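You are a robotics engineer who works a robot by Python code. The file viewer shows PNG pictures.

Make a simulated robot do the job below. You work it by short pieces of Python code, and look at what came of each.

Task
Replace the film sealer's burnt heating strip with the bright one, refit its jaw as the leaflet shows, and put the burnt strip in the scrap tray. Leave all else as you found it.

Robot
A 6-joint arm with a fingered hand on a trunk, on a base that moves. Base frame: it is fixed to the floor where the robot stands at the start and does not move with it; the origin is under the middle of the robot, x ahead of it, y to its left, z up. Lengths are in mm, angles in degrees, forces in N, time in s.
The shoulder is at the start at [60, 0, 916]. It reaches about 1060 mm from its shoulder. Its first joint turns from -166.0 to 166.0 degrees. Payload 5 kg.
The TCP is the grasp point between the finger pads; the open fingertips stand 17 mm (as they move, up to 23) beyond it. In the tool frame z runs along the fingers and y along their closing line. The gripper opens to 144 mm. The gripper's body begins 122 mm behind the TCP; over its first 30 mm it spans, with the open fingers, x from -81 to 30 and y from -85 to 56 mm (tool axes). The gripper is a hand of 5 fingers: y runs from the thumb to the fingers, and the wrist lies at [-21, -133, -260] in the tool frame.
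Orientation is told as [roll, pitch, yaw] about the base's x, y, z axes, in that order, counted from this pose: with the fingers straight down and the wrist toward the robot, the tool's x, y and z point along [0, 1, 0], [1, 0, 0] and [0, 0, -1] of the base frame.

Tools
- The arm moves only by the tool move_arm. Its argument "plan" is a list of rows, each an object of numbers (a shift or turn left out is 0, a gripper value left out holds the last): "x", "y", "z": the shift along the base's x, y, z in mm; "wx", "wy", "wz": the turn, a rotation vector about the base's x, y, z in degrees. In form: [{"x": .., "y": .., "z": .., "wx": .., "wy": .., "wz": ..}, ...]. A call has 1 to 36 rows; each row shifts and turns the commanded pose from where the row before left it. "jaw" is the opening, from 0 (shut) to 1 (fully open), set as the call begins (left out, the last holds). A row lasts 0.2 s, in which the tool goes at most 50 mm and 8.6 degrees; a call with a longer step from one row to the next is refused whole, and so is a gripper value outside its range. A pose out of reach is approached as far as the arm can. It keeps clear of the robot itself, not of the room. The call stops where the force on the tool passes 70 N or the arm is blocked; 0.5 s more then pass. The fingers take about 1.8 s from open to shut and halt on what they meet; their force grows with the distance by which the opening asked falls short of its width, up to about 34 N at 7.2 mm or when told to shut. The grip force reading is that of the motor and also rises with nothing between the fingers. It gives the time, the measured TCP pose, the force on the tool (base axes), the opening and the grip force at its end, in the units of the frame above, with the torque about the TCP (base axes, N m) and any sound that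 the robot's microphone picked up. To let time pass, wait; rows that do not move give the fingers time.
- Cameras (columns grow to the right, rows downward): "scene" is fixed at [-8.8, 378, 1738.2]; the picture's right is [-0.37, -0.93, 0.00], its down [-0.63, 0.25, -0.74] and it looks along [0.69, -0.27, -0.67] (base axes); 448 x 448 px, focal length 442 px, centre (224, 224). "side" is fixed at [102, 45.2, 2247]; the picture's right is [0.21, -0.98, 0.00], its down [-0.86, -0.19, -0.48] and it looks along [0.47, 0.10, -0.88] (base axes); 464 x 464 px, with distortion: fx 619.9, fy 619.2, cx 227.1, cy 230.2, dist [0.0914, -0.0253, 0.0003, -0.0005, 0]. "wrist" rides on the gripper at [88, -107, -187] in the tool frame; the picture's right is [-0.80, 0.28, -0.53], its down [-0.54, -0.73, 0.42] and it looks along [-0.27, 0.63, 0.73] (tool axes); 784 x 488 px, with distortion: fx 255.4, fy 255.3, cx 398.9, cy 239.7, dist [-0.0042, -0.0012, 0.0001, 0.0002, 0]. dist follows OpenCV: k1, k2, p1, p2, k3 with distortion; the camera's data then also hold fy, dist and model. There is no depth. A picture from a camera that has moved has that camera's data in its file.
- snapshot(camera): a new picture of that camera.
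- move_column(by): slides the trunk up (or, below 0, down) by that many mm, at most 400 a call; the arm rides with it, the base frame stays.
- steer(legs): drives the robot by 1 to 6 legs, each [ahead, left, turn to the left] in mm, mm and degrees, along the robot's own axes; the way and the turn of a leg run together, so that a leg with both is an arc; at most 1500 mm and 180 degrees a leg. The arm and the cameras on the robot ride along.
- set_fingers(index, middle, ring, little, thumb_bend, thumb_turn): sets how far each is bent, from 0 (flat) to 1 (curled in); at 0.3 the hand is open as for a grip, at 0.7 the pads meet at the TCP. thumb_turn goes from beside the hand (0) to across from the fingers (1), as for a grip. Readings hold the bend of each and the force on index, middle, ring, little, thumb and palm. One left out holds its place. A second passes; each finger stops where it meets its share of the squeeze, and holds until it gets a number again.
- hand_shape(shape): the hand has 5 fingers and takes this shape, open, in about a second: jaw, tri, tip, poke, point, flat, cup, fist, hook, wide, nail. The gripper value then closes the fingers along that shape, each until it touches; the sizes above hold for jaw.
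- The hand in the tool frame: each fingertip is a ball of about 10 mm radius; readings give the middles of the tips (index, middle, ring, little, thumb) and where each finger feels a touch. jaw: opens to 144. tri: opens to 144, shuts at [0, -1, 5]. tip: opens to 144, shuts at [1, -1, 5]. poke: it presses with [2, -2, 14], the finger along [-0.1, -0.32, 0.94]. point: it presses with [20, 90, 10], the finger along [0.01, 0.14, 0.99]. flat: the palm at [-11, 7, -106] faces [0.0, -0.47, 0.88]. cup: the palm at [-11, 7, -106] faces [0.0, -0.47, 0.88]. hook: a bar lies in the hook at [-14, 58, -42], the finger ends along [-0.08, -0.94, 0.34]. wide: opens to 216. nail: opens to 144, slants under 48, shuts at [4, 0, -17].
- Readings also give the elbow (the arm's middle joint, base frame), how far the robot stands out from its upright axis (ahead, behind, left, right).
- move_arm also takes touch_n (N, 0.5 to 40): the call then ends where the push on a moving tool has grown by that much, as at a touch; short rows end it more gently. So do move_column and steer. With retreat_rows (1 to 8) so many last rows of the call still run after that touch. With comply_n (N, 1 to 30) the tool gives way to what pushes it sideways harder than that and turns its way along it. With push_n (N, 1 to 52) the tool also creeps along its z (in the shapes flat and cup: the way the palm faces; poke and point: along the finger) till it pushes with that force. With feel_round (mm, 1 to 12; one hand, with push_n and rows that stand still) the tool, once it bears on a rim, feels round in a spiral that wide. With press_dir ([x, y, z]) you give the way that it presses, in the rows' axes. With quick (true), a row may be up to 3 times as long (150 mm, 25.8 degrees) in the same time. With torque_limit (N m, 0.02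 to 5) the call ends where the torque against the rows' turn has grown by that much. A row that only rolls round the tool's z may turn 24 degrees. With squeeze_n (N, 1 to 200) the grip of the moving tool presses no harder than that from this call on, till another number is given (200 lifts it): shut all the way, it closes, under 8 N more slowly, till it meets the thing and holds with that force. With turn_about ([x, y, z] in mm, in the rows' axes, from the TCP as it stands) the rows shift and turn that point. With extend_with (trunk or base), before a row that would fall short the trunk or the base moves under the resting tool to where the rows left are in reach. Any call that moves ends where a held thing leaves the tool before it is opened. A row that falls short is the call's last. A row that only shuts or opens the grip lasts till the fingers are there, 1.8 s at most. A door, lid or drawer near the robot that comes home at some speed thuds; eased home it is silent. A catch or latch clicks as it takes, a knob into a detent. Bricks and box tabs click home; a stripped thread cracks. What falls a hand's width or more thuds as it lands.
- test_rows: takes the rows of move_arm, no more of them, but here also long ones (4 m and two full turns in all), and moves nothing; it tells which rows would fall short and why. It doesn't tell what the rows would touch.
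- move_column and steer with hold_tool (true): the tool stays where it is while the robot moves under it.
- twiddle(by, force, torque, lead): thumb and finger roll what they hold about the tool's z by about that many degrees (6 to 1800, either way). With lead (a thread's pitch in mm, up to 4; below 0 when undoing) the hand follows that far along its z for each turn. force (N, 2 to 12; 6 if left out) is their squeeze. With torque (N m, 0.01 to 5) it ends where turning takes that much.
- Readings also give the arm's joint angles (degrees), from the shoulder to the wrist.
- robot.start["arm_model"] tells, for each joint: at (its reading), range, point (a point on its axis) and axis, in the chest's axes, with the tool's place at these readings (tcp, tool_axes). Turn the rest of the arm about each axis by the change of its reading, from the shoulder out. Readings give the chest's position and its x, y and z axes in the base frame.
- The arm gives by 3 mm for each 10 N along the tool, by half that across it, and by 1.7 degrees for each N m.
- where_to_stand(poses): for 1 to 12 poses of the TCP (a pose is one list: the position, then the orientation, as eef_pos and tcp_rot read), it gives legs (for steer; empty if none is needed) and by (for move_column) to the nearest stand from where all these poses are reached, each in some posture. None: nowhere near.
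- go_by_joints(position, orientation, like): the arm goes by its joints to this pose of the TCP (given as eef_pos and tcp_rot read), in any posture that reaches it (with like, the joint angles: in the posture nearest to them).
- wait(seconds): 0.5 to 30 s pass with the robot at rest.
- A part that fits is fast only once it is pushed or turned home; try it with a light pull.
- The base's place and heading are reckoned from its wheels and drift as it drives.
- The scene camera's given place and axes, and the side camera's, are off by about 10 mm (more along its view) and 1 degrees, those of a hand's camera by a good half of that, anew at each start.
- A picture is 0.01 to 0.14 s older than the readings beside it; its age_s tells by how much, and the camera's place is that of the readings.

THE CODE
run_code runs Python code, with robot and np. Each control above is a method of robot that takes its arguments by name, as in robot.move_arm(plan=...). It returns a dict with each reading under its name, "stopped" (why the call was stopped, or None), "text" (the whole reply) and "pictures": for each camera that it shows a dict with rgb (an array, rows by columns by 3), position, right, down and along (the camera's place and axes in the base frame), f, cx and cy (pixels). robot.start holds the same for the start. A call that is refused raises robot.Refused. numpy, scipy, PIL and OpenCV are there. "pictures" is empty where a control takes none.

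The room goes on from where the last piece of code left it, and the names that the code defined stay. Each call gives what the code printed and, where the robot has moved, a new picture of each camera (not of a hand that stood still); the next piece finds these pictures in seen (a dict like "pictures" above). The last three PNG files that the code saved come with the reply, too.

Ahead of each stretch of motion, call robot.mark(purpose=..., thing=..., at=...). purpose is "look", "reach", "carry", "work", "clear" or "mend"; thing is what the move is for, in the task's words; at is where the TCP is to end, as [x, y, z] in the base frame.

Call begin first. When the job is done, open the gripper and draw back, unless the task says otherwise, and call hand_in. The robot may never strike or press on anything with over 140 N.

Request:
begin()

```text
The code runs in /workdir/runs/start0.
t: 0.0
eef_pos: [537.1, -32.3, 993.6]
tcp_rot: [0.1, 0.1, 0.0]
wrist_force: [0.4, -0.5, -1.5]
moment: [0.0, 0.0, -0.03]
opening: 143.7
finger_force: 0.2
shape: jaw
bend: [0.3, 0.3, 0.3, 0.3, 0.3, 0.97]
finger forces: [0.0, 0.0, 0.0, 0.0, 0.1, 0.0]
fingertips: [[8.0, 81.3, 5.3], [-15.7, 82.7, 5.7], [-39.1, 83.1, 0.0], [-61.1, 80.2, -26.1], [0.1, -82.9, 3.7]]
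joint angles: [8.9, -16.6, 0.0, 113.9, -6.9, 54.0, -26.6]
elbow: [-0.6, 10.6, 1267.3]
trunk travel left (down, up): [-325.0, 265.0]
robot x, y, heading: [-1.0, 0.9, 0.3]
stands out: [645.0, 319.0, 319.0, 319.0]
chest position: [-0.8, -0.1, 916.4]
chest axes: [[1.0, 0.0, -0.0004], [0.0, 1.0, -0.0003], [0.0004, 0.0003, 1.0]]
at 0 s; pictures: scene, wrist, side
```

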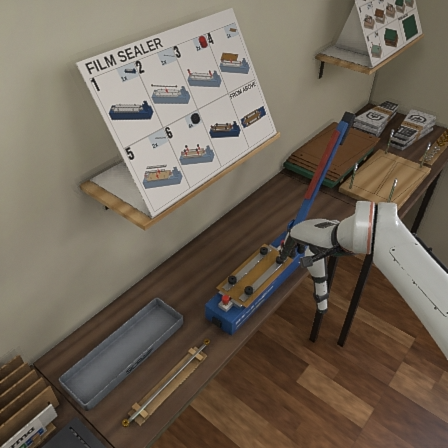

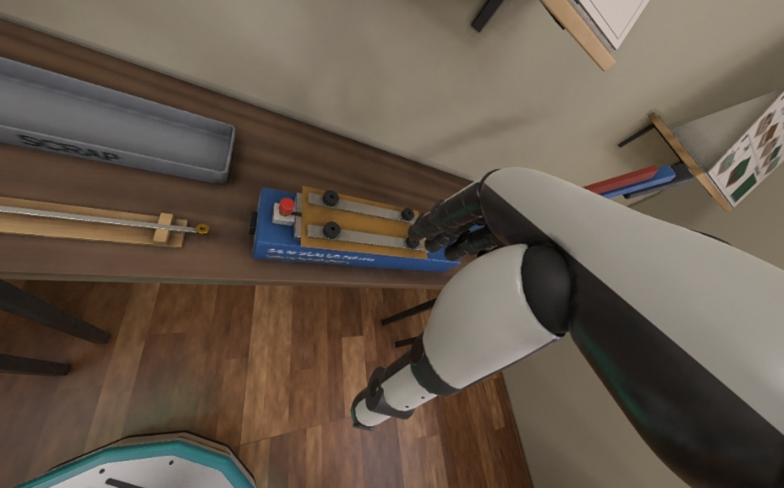

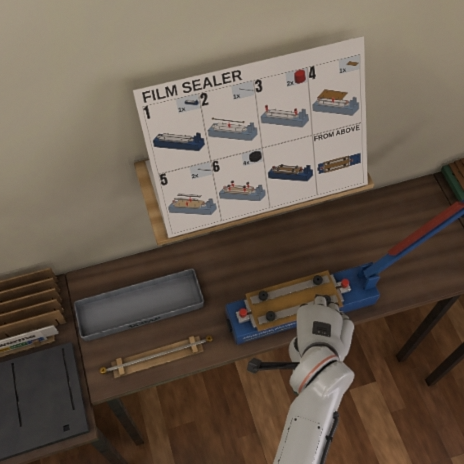

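```python
from PIL import Image
import cv2, json
print(robot.start.keys())
for k,v in robot.start.items():
    if k not in('pictures','text'): print(k,v)
P=robot.start['pictures']
for c,p in P.items():
    print(c,{k:(v if k!='rgb' else v.shape) for k,v in p.items()})
def crop(p,x0,y0,x1,y1,s,fn):
    im=p['rgb'] if isinstance(p,dict) else p
    a=cv2.resize(np.ascontiguousarray(im[y0:y1,x0:x1]),None,fx=s,fy=s,interpolation=cv2.INTER_CUBIC)
    Image.fromarray(a).save(fn)
crop(P['side'],125,30,385,250,5,'a.png')
crop(P['scene'],70,0,290,230,5,'b.png')
crop(P['wrist'],230,160,490,290,5,'c.png')
```

```text
dict_keys(['stopped', 'text', 't', 'eef_pos', 'tcp_rot', 'wrist_force', 'moment', 'opening', 'finger_force', 'shape', 'bend', 'finger forces', 'fingertips', 'joint angles', 'elbow', 'trunk travel left (down, up)', 'robot x, y, heading', 'stands out', 'chest position', 'chest axes', 'pictures', 'arm_model'])
stopped None
t 0.0
eef_pos [537.1, -32.3, 993.6]
tcp_rot [0.1, 0.1, 0.0]
wrist_force [0.4, -0.5, -1.5]
moment [0.0, 0.0, -0.03]
opening 143.7
finger_force 0.2
shape jaw
bend [0.3, 0.3, 0.3, 0.3, 0.3, 0.97]
finger forces [0.0, 0.0, 0.0, 0.0, 0.1, 0.0]
fingertips [[8.0, 81.3, 5.3], [-15.7, 82.7, 5.7], [-39.1, 83.1, 0.0], [-61.1, 80.2, -26.1], [0.1, -82.9, 3.7]]
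joint angles [8.9, -16.6, 0.0, 113.9, -6.9, 54.0, -26.6]
elbow [-0.6, 10.6, 1267.3]
trunk travel left (down, up) [-325.0, 265.0]
robot x, y, heading [-1.0, 0.9, 0.3]
stands out [645.0, 319.0, 319.0, 319.0]
chest position [-0.8, -0.1, 916.4]
chest axes [[1.0, 0.0, -0.0004], [0.0, 1.0, -0.0003], [0.0004, 0.0003, 1.0]]
arm_model {'at': [8.92, -16.65, 0.0, 113.91, -6.89, 54.01, -26.57], 'range': [[-164.0, 164.0], [-84.0, 118.0], [0.0, 0.0], [2.0, 147.0], [-164.0, 164.0], [-164.0, 164.0], [-172.0, 172.0]], 'point': [[59.7, -0.2, -171.4], [59.6, -0.3, 0.3], [29.6, 4.4, 101.9], [-3.6, 9.5, 350.4], [130.0, -11.5, 372.6], [403.4, -54.3, 337.5], [445.5, -54.3, 281.6]], 'axis': [[0.0004, 0.0003, -1.0], [0.155, 0.9879, 0.0004], [0.0, 0.0, 0.0], [0.155, 0.9879, 0.0004], [0.98, -0.1537, -0.1261], [0.6105, 0.7745, -0.1658], [0.6022, 0.0002, -0.7983]], 'slides': [False, False, False, False, False, False, False], 'tcp': [536.8, -33.0, 77.3], 'tool_axes': [[0.0, 1.0, 0.0003], [1.0, 0.0, 0.0005], [0.0005, 0.0003, -1.0]]}
scene {'position': array([  -8.8,  378. , 1738.2]), 'right': array([-0.3712, -0.9286,  0.    ]), 'down': array([-0.6256,  0.2501, -0.739 ]), 'along': array([ 0.6862, -0.2743, -0.6737]), 'f': 442.0, 'cx': 224.0, 'cy': 224.0, 'age_s': 0.06, 'rgb': (448, 448, 3)}
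wrist {'position': array([ 429.7,   56.7, 1180. ]), 'right': array([ 0.2829, -0.7964,  0.5344]), 'down': array([-0.7258, -0.542 , -0.4236]), 'along': array([ 0.627 , -0.268 , -0.7314]), 'f': 255.4, 'cx': 398.9, 'cy': 239.7, 'fy': 255.3, 'dist': array([-0.0042, -0.0012,  0.0001,  0.0002,  0.    ]), 'model': 'radial', 'age_s': 0.024, 'rgb': (488, 784, 3)}
side {'position': array([ 102. ,   45.2, 2247. ]), 'right': array([ 0.2132, -0.977 ,  0.    ]), 'down': array([-0.857 , -0.187 , -0.4802]), 'along': array([ 0.4692,  0.1024, -0.8771]), 'f': 619.9, 'cx': 227.1, 'cy': 230.2, 'fy': 619.2, 'dist': array([ 0.0914, -0.0253,  0.0003, -0.0005,  0.    ]), 'model': 'radial', 'age_s': 0.048, 'rgb': (464, 464, 3)}
at 0 s; pictures: a.png, b.png, c.png
```

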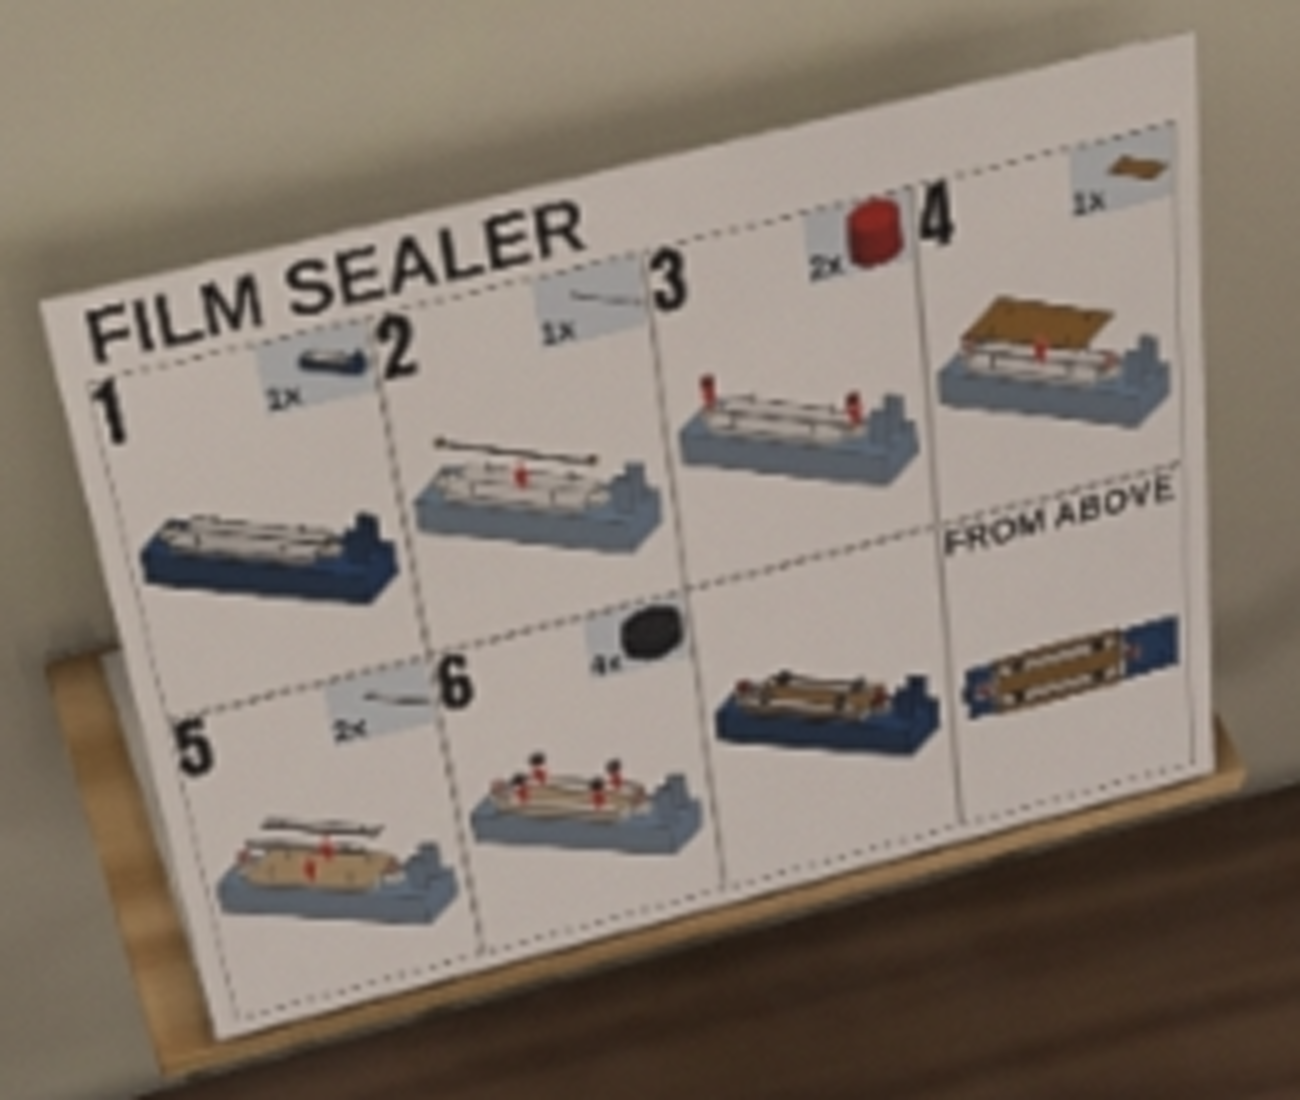

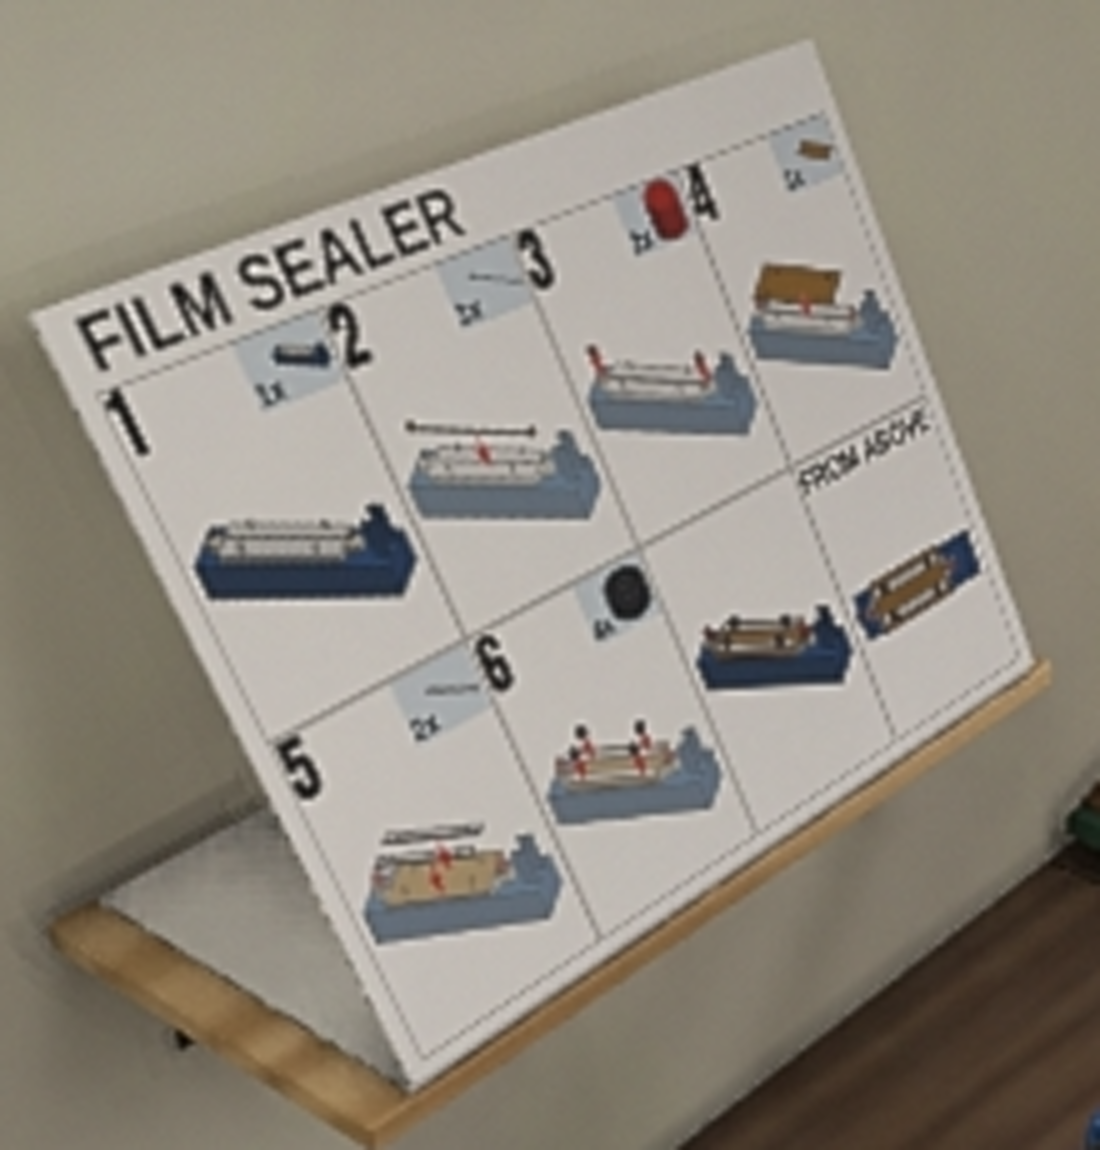

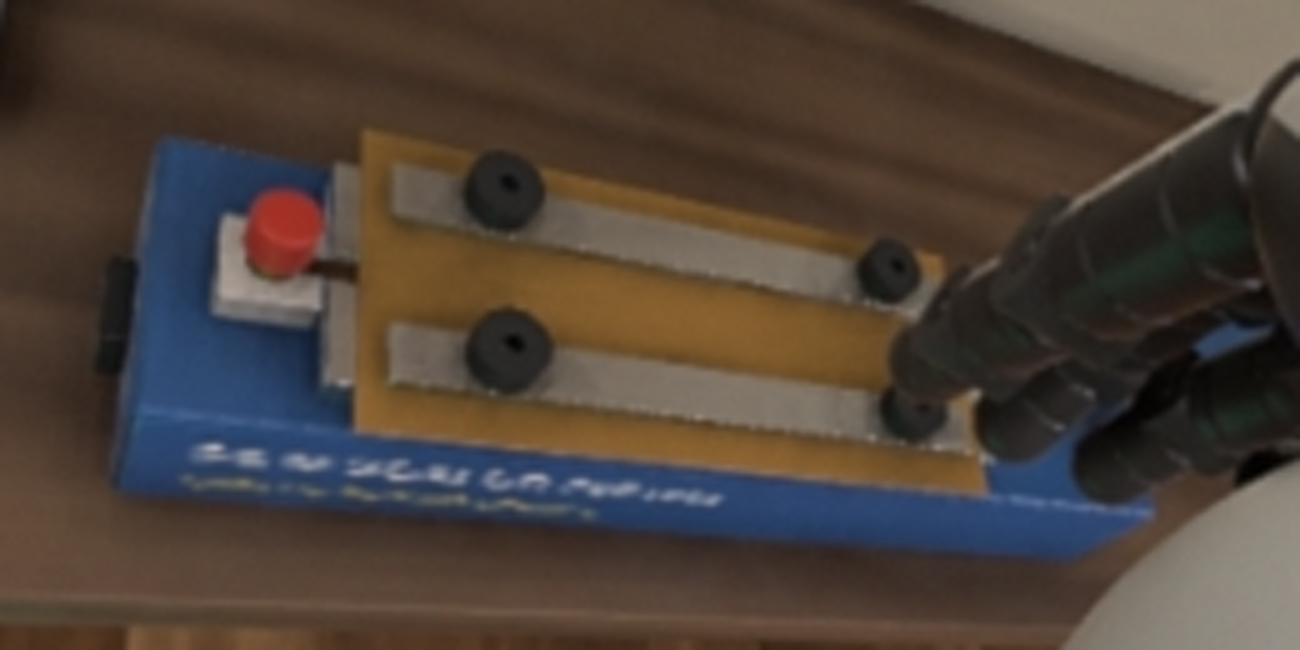

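```python
def snap(cam,n=1):
    ims=[]
    for i in range(n):
        r=robot.snapshot(camera=cam)
        p=r['pictures'][cam]
        ims.append(p['rgb'].astype(np.float32))
    p=dict(p); p['rgb']=np.clip(np.mean(ims,0)+.5,0,255).astype(np.uint8); p['ims']=ims
    return p
import time
t=time.time()
S0=snap('side',6); C0=snap('scene',6); W0=snap('wrist',6)
print(time.time()-t, np.std(S0['ims'],0).mean(), np.std(W0['ims'],0).mean())
def crop(p,x0,y0,x1,y1,s,fn,g=1.0):
    im=p['rgb'] if isinstance(p,dict) else p
    a=cv2.resize(np.ascontiguousarray(im[y0:y1,x0:x1]),None,fx=s,fy=s,interpolation=cv2.INTER_LANCZOS4)
    if g!=1: a=(255*(a/255.)**g).astype(np.uint8)
    Image.fromarray(a).save(fn)
crop(S0,215,250,395,360,7,'a.png',.8)
crop(C0,195,220,315,345,9,'b.png',.8)
crop(W0,0,100,280,290,5,'c.png',.8)
```

```text
11.53851866722107 0.6638236 2.8626046
at 0 s; pictures: a.png, b.png, c.png
```

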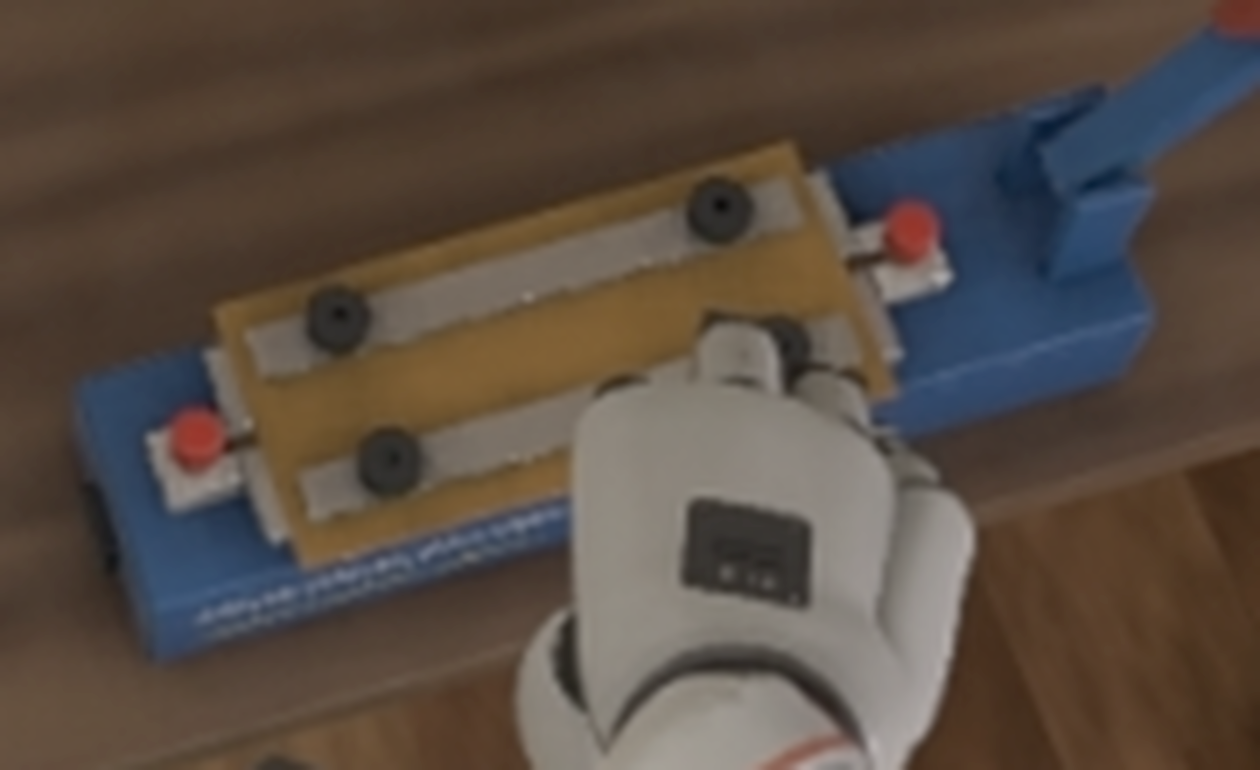

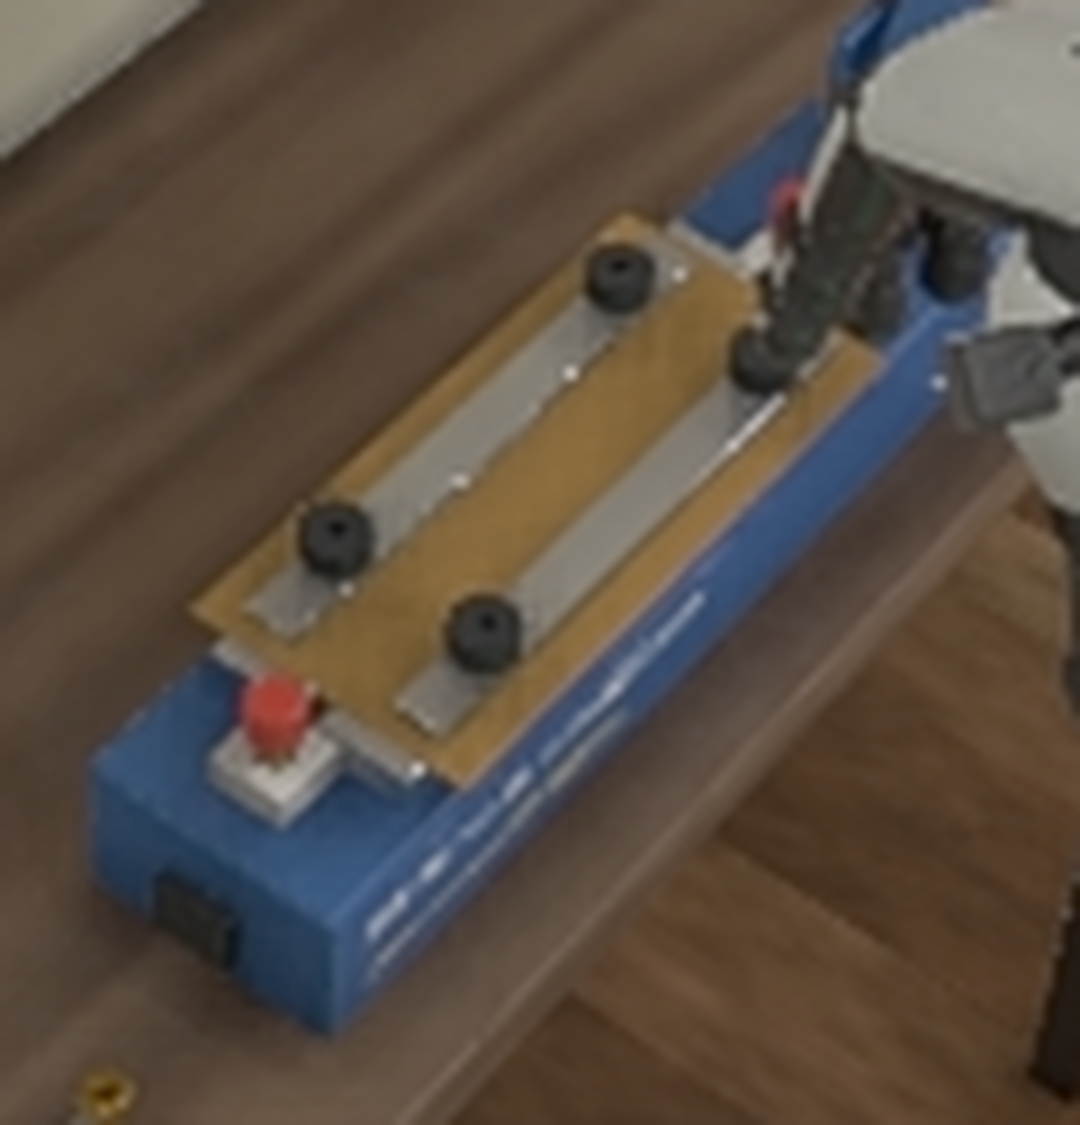

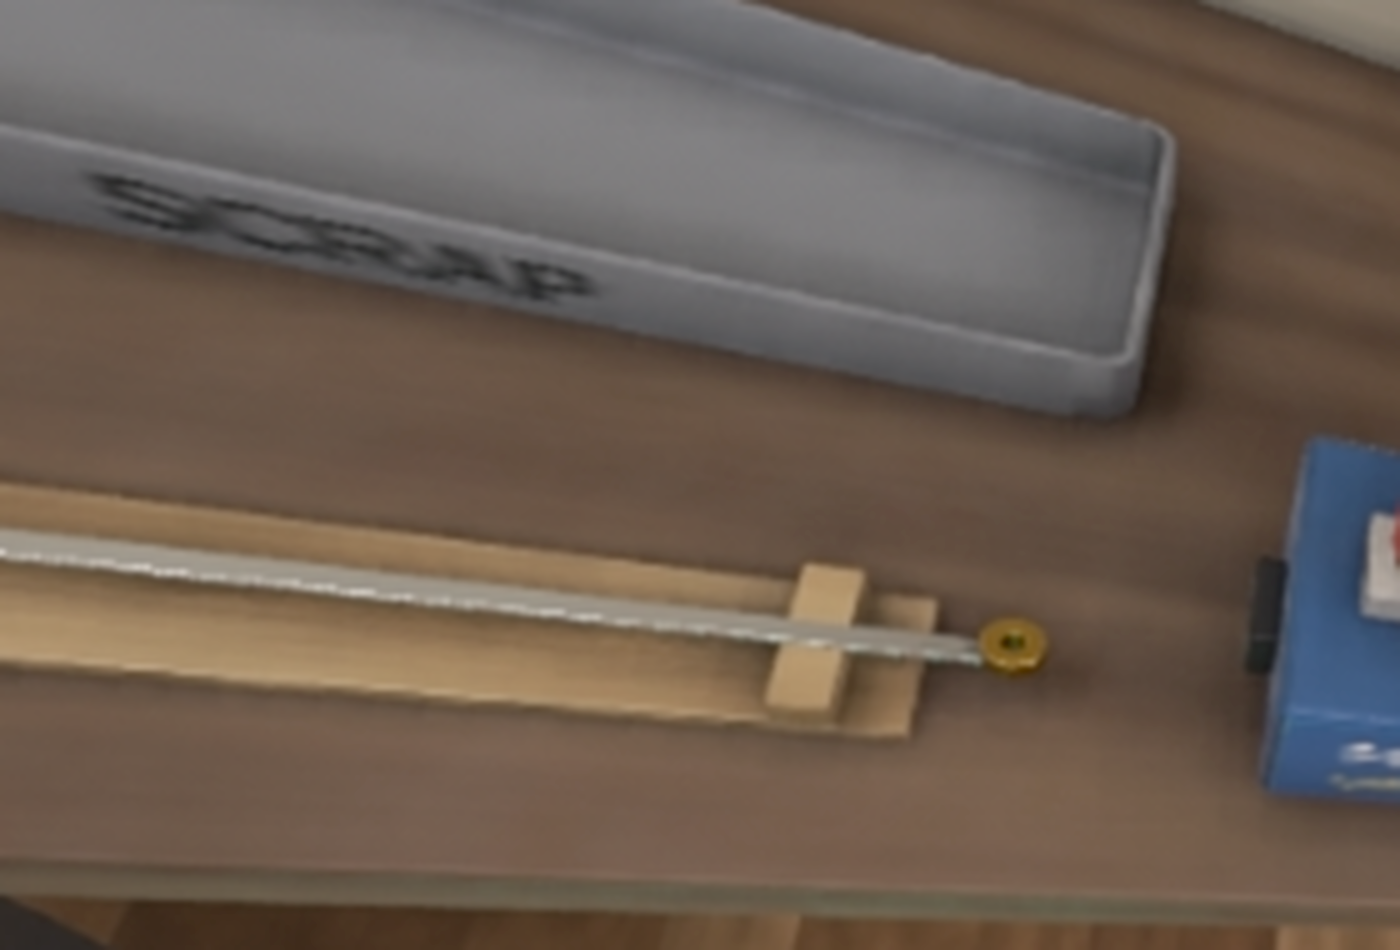

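```python
from scipy.spatial.transform import Rotation as Rot
from scipy.optimize import least_squares
np.set_printoptions(precision=2,suppress=True,linewidth=160)
def camR(p): 
    M=np.array([p['right'],p['down'],p['along']],float).T
    u,s,vt=np.linalg.svd(M); return u@vt
def Kd(p):
    return np.array([[p['f'],0,p['cx']],[0,p.get('fy',p['f']),p['cy']],[0,0,1.]]), np.array(p.get('dist',np.zeros(5)),float)
def ray(p,uv):
    K,d=Kd(p); n=cv2.undistortPoints(np.array([[uv]],float),K,d)[0,0]
    v=camR(p)@np.array([n[0],n[1],1]); return np.array(p['position'],float),v/np.linalg.norm(v)
def proj(p,X):
    X=np.atleast_2d(np.array(X,float)); K,d=Kd(p)
    c=(X-p['position'])@camR(p)
    return cv2.projectPoints(c,np.zeros(3),np.zeros(3),K,d)[0][:,0].squeeze()
def tri(obs):
    A=np.zeros((3,3));b=np.zeros(3)
    for p,uv in obs:
        o,v=ray(p,uv);M=np.eye(3)-np.outer(v,v);A+=M;b+=M@o
    X=np.linalg.solve(A,b); return X,[proj(p,X)-np.array(uv) for p,uv in obs]
def onz(p,uv,z):
    o,v=ray(p,uv); return o+v*(z-o[2])/v[2]
def uc(x0,y0,s): return lambda X,Y:(x0+(X+.5)/s-.5,y0+(Y+.5)/s-.5)
s=uc(215,250,7);c=uc(195,220,9);w=uc(230,160,5);w2=uc(0,100,5)
O0={'FL':[(S0,s(340,315)),(C0,c(337,527)),(W0,w(510,182))],
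'FR':[(S0,s(720,205)),(C0,c(621,265)),(W0,w(896,265))],
'NL':[(S0,s(393,458)),(C0,c(487,623)),(W0,w(514,342))],
'redL':[(S0,s(197,435)),(C0,c(276,700)),(W0,w(285,218))],
'covFL':[(S0,s(214,305)),(C0,c(188,606)),(W0,w(364,128))],
'covNL':[(S0,s(304,568)),(C0,c(464,788)),(W0,w(354,430))],
'covNR':[(S0,s(897,396)),(C0,c(884,352)),(W0,w(988,493))],
'covFR':[(S0,s(792,141)),(C0,c(627,210)),(W0,w(940,255))],
'baseNLb':[(S0,s(156,663)),(C0,c(333,1038)),(W0,w(116,492))],
'baseNLt':[(S0,s(152,607)),(C0,c(333,922)),(W0,w(137,410))],
'baseFLt':[(S0,s(76,385)),(C0,c(92,765)),(W0,w(162,138))],
'eyeR':[(S0,(209.5,339.5)),(C0,c(107,1093)),(W0,w2(1013,642))],
}
for k,o in O0.items():
    X,r=tri(o); print(k,X,np.array(r).ravel())
crop(S0,60,250,240,400,7,'a.png',.8)
crop(C0,50,290,220,440,7,'b.png',.8)
```

```text
FL [688.06  77.82 864.61] [ 2.71  0.31 -0.28 -2.35 -6.74  0.61]
FR [744.47 -41.14 879.58] [ 1.85  2.2   0.47 -3.65 -6.19 -0.64]
NL [642.48  50.82 860.26] [ 2.75  0.33 -0.35 -2.27 -6.84  0.76]
redL [638.46 118.1  858.18] [ 2.52 -0.24 -0.79 -1.38 -5.68  1.17]
covFL [694.08 122.56 839.93] [ 2.64 -0.2  -0.49 -1.71 -5.95  0.83]
covNL [608.58  72.93 832.05] [ 3.04  0.14 -0.71 -1.21 -5.91  0.27]
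covNR [ 693.63 -107.9   865.9 ] [ 0.9   2.1   1.2  -3.92 -6.26 -0.66]
covFR [782.22 -62.73 861.53] [ 1.59  2.3   0.52 -3.81 -5.74 -0.44]
baseNLb [589.82 120.19 757.49] [ 2.62 -0.06 -0.9  -0.3  -3.99  0.11]
baseNLt [589.56 121.69 816.11] [ 2.99  0.07 -1.18 -0.55 -4.93  0.22]
baseFLt [662.76 165.21 821.57] [ 2.61 -0.59 -0.87 -1.21 -5.62  1.35]
eyeR [582.07 190.46 780.26] [ 1.48 -1.17 -0.56 -0.16 -3.57  1.77]
at 0 s; pictures: a.png, b.png
```

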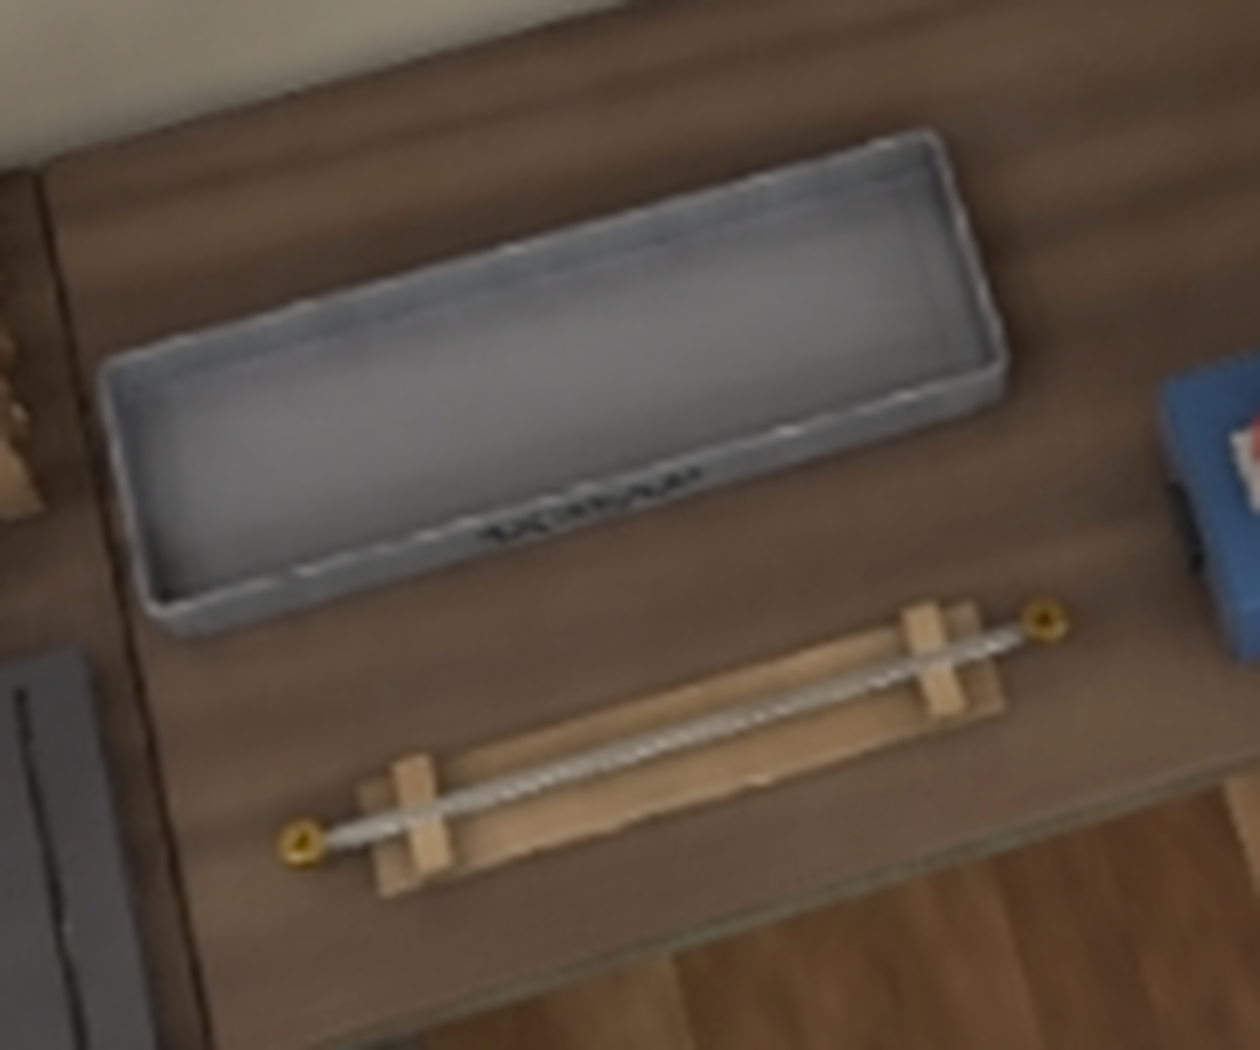

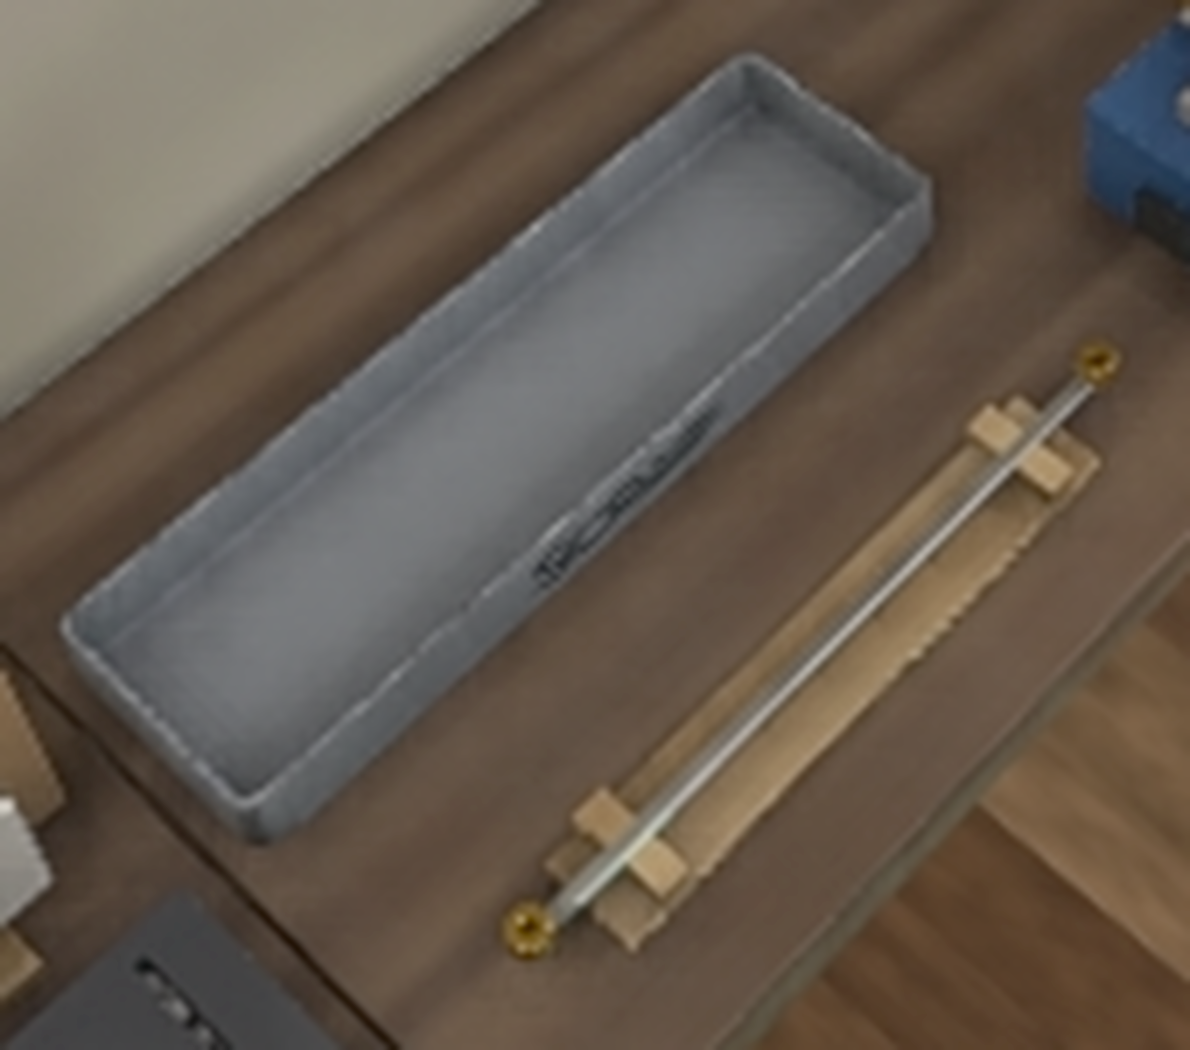

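```python
crop(S0,195,55,370,150,8,'a.png',1.3)
crop(S0,160,135,370,225,7,'b.png',1.3)
s2=uc(60,250,7);c2=uc(50,290,7);s3=uc(125,30,5);c3=uc(70,0,5)
O0['eyeR']=[(S0,s2(1043,620)),(C0,c2(1097,360)),(W0,w2(1013,642))]
O0['eyeL']=[(S0,s2(302,841)),(C0,c2(529,928))]
O0['trayFL']=[(S0,s2(103,368)),(C0,c2(66,625))]
O0['trayNL']=[(S0,s2(155,610)),(C0,c2(250,803))]
O0['trayFR']=[(S0,s2(932,133)),(C0,c2(750,58)),(W0,w2(1165,130))]
O0['trayNR']=[(S0,s2(1000,362)),(C0,c2(928,185)),(W0,w2(1128,358))]
O0['leafTL']=[(S0,s3(41,300)),(C0,c3(30,313))]
O0['leafTR']=[(S0,s3(1194,33)),(C0,c3(811,40))]
O0['leafBL']=[(S0,s3(218,1038)),(C0,c3(412,1090))]
O0['leafBR']=[(S0,s3(1213,770)),(C0,c3(1031,663))]
O0['shelfNL']=[(S0,s3(162,1075)),(C0,c3(375,1128))]
O0['shelfNR']=[(S0,s3(1246,770)),(C0,c3(1051,664))]
O0['shelfFL']=[(S0,s3(47,660)),(C0,c3(48,922))]
O0['restNL']=[(S0,s2(383,897)),(C0,c2(636,948))]
O0['restNR']=[(S0,s2(1005,708)),(C0,c2(1102,460)),(W0,w2(910,735))]
for k,o in O0.items():
    X,r=tri(o); print(k,X,np.array(r).ravel())
```

```text
FL [688.06  77.82 864.61] [ 2.71  0.31 -0.28 -2.35 -6.74  0.61]
FR [744.47 -41.14 879.58] [ 1.85  2.2   0.47 -3.65 -6.19 -0.64]
NL [642.48  50.82 860.26] [ 2.75  0.33 -0.35 -2.27 -6.84  0.76]
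redL [638.46 118.1  858.18] [ 2.52 -0.24 -0.79 -1.38 -5.68  1.17]
covFL [694.08 122.56 839.93] [ 2.64 -0.2  -0.49 -1.71 -5.95  0.83]
covNL [608.58  72.93 832.05] [ 3.04  0.14 -0.71 -1.21 -5.91  0.27]
covNR [ 693.63 -107.9   865.9 ] [ 0.9   2.1   1.2  -3.92 -6.26 -0.66]
covFR [782.22 -62.73 861.53] [ 1.59  2.3   0.52 -3.81 -5.74 -0.44]
baseNLb [589.82 120.19 757.49] [ 2.62 -0.06 -0.9  -0.3  -3.99  0.11]
baseNLt [589.56 121.69 816.11] [ 2.99  0.07 -1.18 -0.55 -4.93  0.22]
baseFLt [662.76 165.21 821.57] [ 2.61 -0.59 -0.87 -1.21 -5.62  1.35]
eyeR [583.75 191.73 778.81] [ 2.07 -0.37 -1.09 -0.21 -3.51  0.89]
eyeL [448.31 420.51 798.23] [-0.01 -0.02  0.02  0.01]
trayFL [590.22 536.25 815.76] [ 0.02  0.02 -0.02 -0.01]
trayNL [511.07 490.96 812.04] [-0.06 -0.07  0.09  0.04]
trayFR [750.34 271.55 797.78] [ 2.21 -0.38 -1.02 -1.63 -4.92  1.51]
trayNR [671.12 226.2  791.94] [ 2.61 -0.74 -1.13 -0.97 -5.31  1.44]
leafTL [ 754.78  343.43 1445.83] [ 2.95  2.48 -3.69 -1.75]
leafTR [ 961.78  -19.62 1436.66] [ 3.36  4.18 -3.76 -2.19]
leafBL [ 629.23  274.58 1181.92] [ 1.39  1.62 -2.   -0.92]
leafBR [ 837.78  -91.33 1173.58] [ 1.94  2.85 -2.51 -1.35]
shelfNL [ 608.84  292.25 1184.69] [ 0.85  0.96 -1.23 -0.55]
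shelfNR [ 844.8  -105.85 1166.42] [ 2.13  3.17 -2.76 -1.49]
shelfFL [ 785.39  388.29 1183.82] [ 1.63  1.48 -2.11 -0.83]
restNL [440.04 392.54 778.49] [ 0.09  0.15 -0.17 -0.09]
restNR [556.68 199.72 756.84] [ 2.07 -0.33 -0.85  0.29 -3.16  0.05]
at 0 s; pictures: a.png, b.png
```

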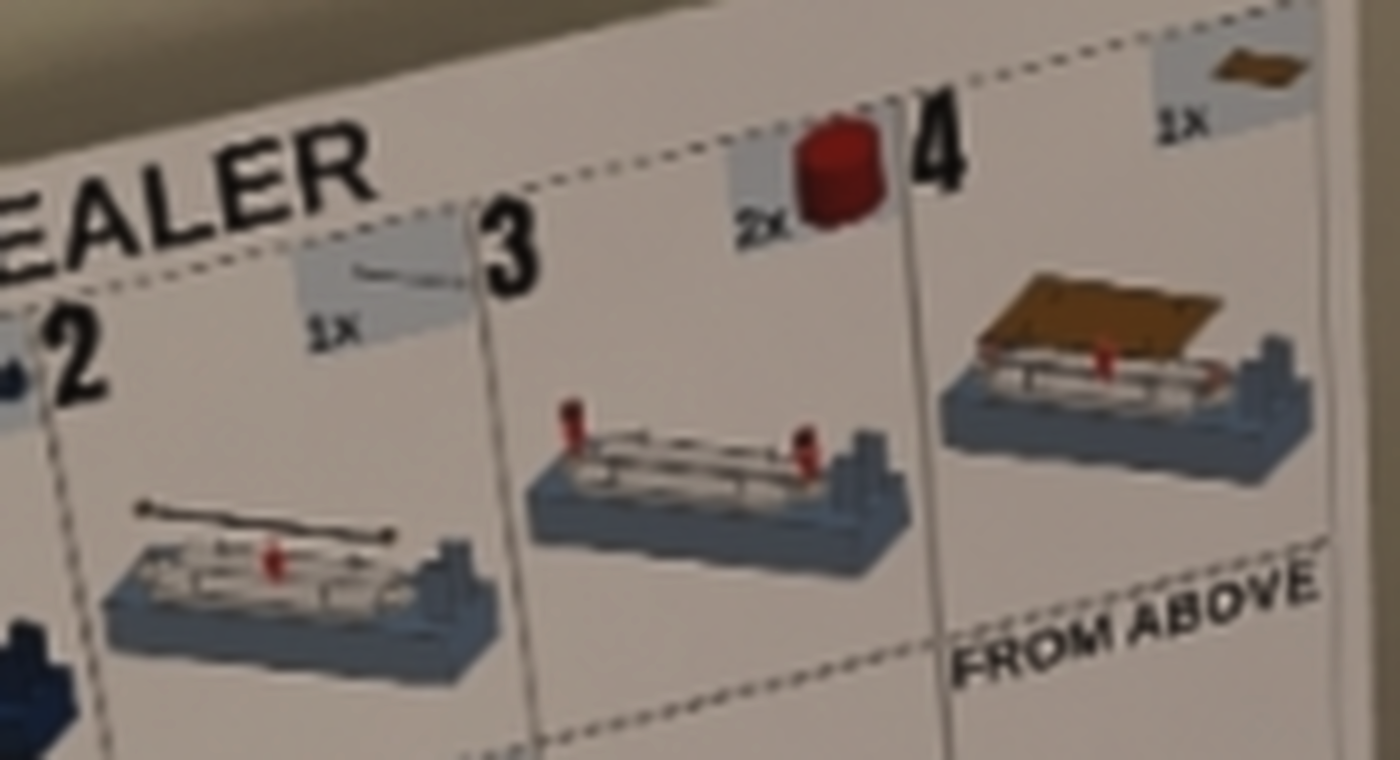

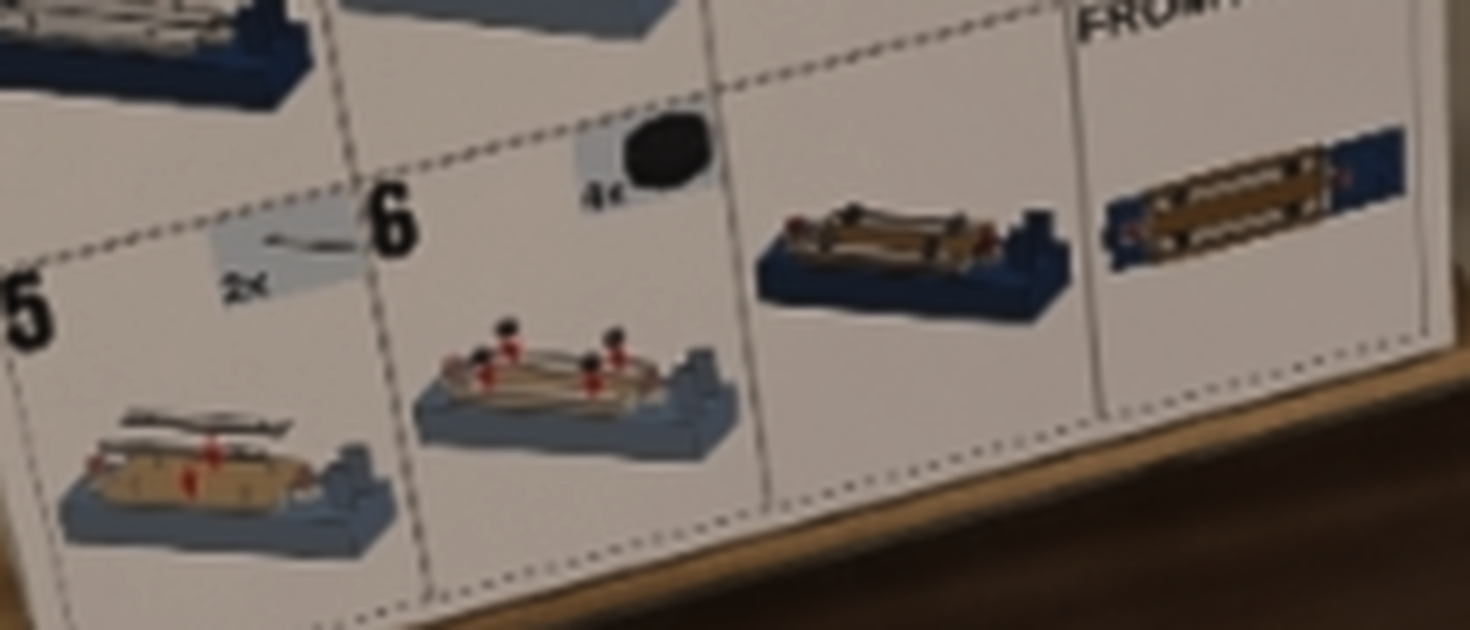

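```python
R0=np.array([[0,1,0],[1,0,0],[0,0,-1.]]).T
def Rof(rot): return Rot.from_euler('xyz',rot,degrees=True).as_matrix()@R0
ST={'r':robot.start}
CMD={'p':np.array(robot.start['eef_pos'],float),'R':Rof([0,0,0])}
def show(r,extra=()):
    ST['r']=r
    print('t',r.get('t'),'pos',r['eef_pos'],'rot',r['tcp_rot'],'F',r['wrist_force'],'M',r['moment'],'open',r['opening'],'ff',r['finger_force'],r['finger forces'],'stop',r['stopped'])
    known=('t:','eef_pos','tcp_rot','wrist_force','moment','opening','finger_force','shape','bend','finger forces','fingertips','joint angles','elbow','trunk travel','robot x','stands out','chest')
    for l in r['text'].split('\n'):
        if l.strip() and not l.startswith(known): print('   >',l)
    for k in extra: print('  ',k,r[k])
    return r
def sync(r=None):
    r=r or ST['r']; CMD['p']=np.array(r['eef_pos'],float); CMD['R']=Rof(r['tcp_rot'])
def rows_path(pts,Rend=None,step=30,dstep=7,smooth=True,rwin=(0,1),rad=25):
    # path through pts with rounded corners, eased in and out
    P=[CMD['p']]+[np.array(p,float) for p in pts]
    Q=[P[0]]
    for i in range(1,len(P)-1):
        a,b,c_=P[i-1],P[i],P[i+1]
        la,lc=np.linalg.norm(b-a),np.linalg.norm(c_-b)
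        r_=min(rad,la*.5,lc*.5)
        if r_<1e-6: continue
        p0=b+(a-b)/la*r_;p1=b+(c_-b)/lc*r_
        for t in np.linspace(0,1,9): Q.append((1-t)**2*p0+2*t*(1-t)*b+t*t*p1)
    Q.append(P[-1]);Q=np.array(Q)
    sl=np.r_[0,np.cumsum(np.linalg.norm(np.diff(Q,axis=0),axis=1))]
    rv=np.zeros(3) if Rend is None else Rot.from_matrix(Rend@CMD['R'].T).as_rotvec(degrees=True)
    k=1.5 if smooth else 1
    n=int(max(1,np.ceil(k*sl[-1]/step),np.ceil(k*np.linalg.norm(rv)/dstep/(rwin[1]-rwin[0]))))
    t=np.linspace(0,1,n+1); e=3*t*t-2*t**3 if smooth else t
    X=np.array([np.interp(e*sl[-1],sl,Q[:,j]) for j in range(3)]).T
    er=np.clip((e-rwin[0])/(rwin[1]-rwin[0]),0,1)
    rows=[]
    for i in range(n):
        d=X[i+1]-X[i];w_=rv*(er[i+1]-er[i])
        rows.append(dict(x=float(d[0]),y=float(d[1]),z=float(d[2]),wx=float(w_[0]),wy=float(w_[1]),wz=float(w_[2])))
    return rows
def go(pts,rot=None,step=35,hold=0,smooth=True,rwin=(0,1),rad=25,extra=(),**kw):
    if np.ndim(pts[0])==0: pts=[pts]
    Rend=None if rot is None else (Rof(rot) if np.ndim(rot)==1 else rot)
    rows=rows_path(pts,Rend,step,smooth=smooth,rwin=rwin,rad=rad)+[dict(x=0.)]*hold
    r=robot.move_arm(plan=rows,**kw); show(r,extra)
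    if r['stopped'] or 'push_n' in kw or 'comply_n' in kw: sync(r)
    else:
        CMD['p']=np.array(pts[-1],float)
        if Rend is not None: CMD['R']=Rend
    return r
V={}
def view(name,n=3):
    p=snap('wrist',n); r=ST['r']; p['tcp']=np.array(r['eef_pos'],float);p['R']=Rof(r['tcp_rot']);p['tips']=np.array(r['fingertips']);p['open']=r['opening']; V[name]=p; return p
W0['tcp']=np.array(robot.start['eef_pos']);W0['R']=Rof(robot.start['tcp_rot']);W0['tips']=np.array(robot.start['fingertips']);V['W0']=W0
robot.mark(purpose='reach',thing='near-left black nut',at=[642,51,865])
show(robot.hand_shape(shape='tip'),['fingertips'])
go([600,15,965],[0,0,16],jaw=0.4,extra=['fingertips','joint angles','chest position','robot x, y, heading'])
W1=view('W1',4); crop(W1,200,80,600,400,3.5,'a.png',.8)
```

```text
t 0.9 pos [537.1, -32.3, 993.7] rot [0.0, 0.1, -0.1] F [0.2, 0.2, 0.7] M [-0.02, -0.01, -0.02] open 139.8 ff 0.1 [0.0, 0.0, 0.0, 0.0, 0.1, 0.0] stop None
   fingertips [[0.9, 75.7, 6.6], [-13.2, -4.8, -60.4], [-35.8, -10.1, -74.8], [-51.8, -12.6, -79.7], [0.1, -82.9, 3.7]]
t 3.0 pos [599.1, 13.6, 964.0] rot [0.1, -0.2, 16.2] F [-0.2, -0.1, 0.4] M [0.02, -0.02, 0.01] open 56.1 ff 0.0 [0.1, 0.0, 0.0, 0.1, 0.0, 0.1] stop None
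   > joints allow a turn about the tool's z of: [150.0, -100.0]
   fingertips [[0.1, 38.5, 5.9], [-12.4, -6.5, -67.3], [-34.6, -9.3, -79.8], [-52.3, -11.8, -87.9], [0.5, -39.1, 4.7]]
   joint angles [6.1, -4.9, 0.0, 106.9, 5.5, 51.8, -45.5]
   chest position [-0.6, -0.1, 916.4]
   robot x, y, heading [-1.0, 0.9, 0.3]
at 3 s; pictures: scene, wrist, side, a.png
```

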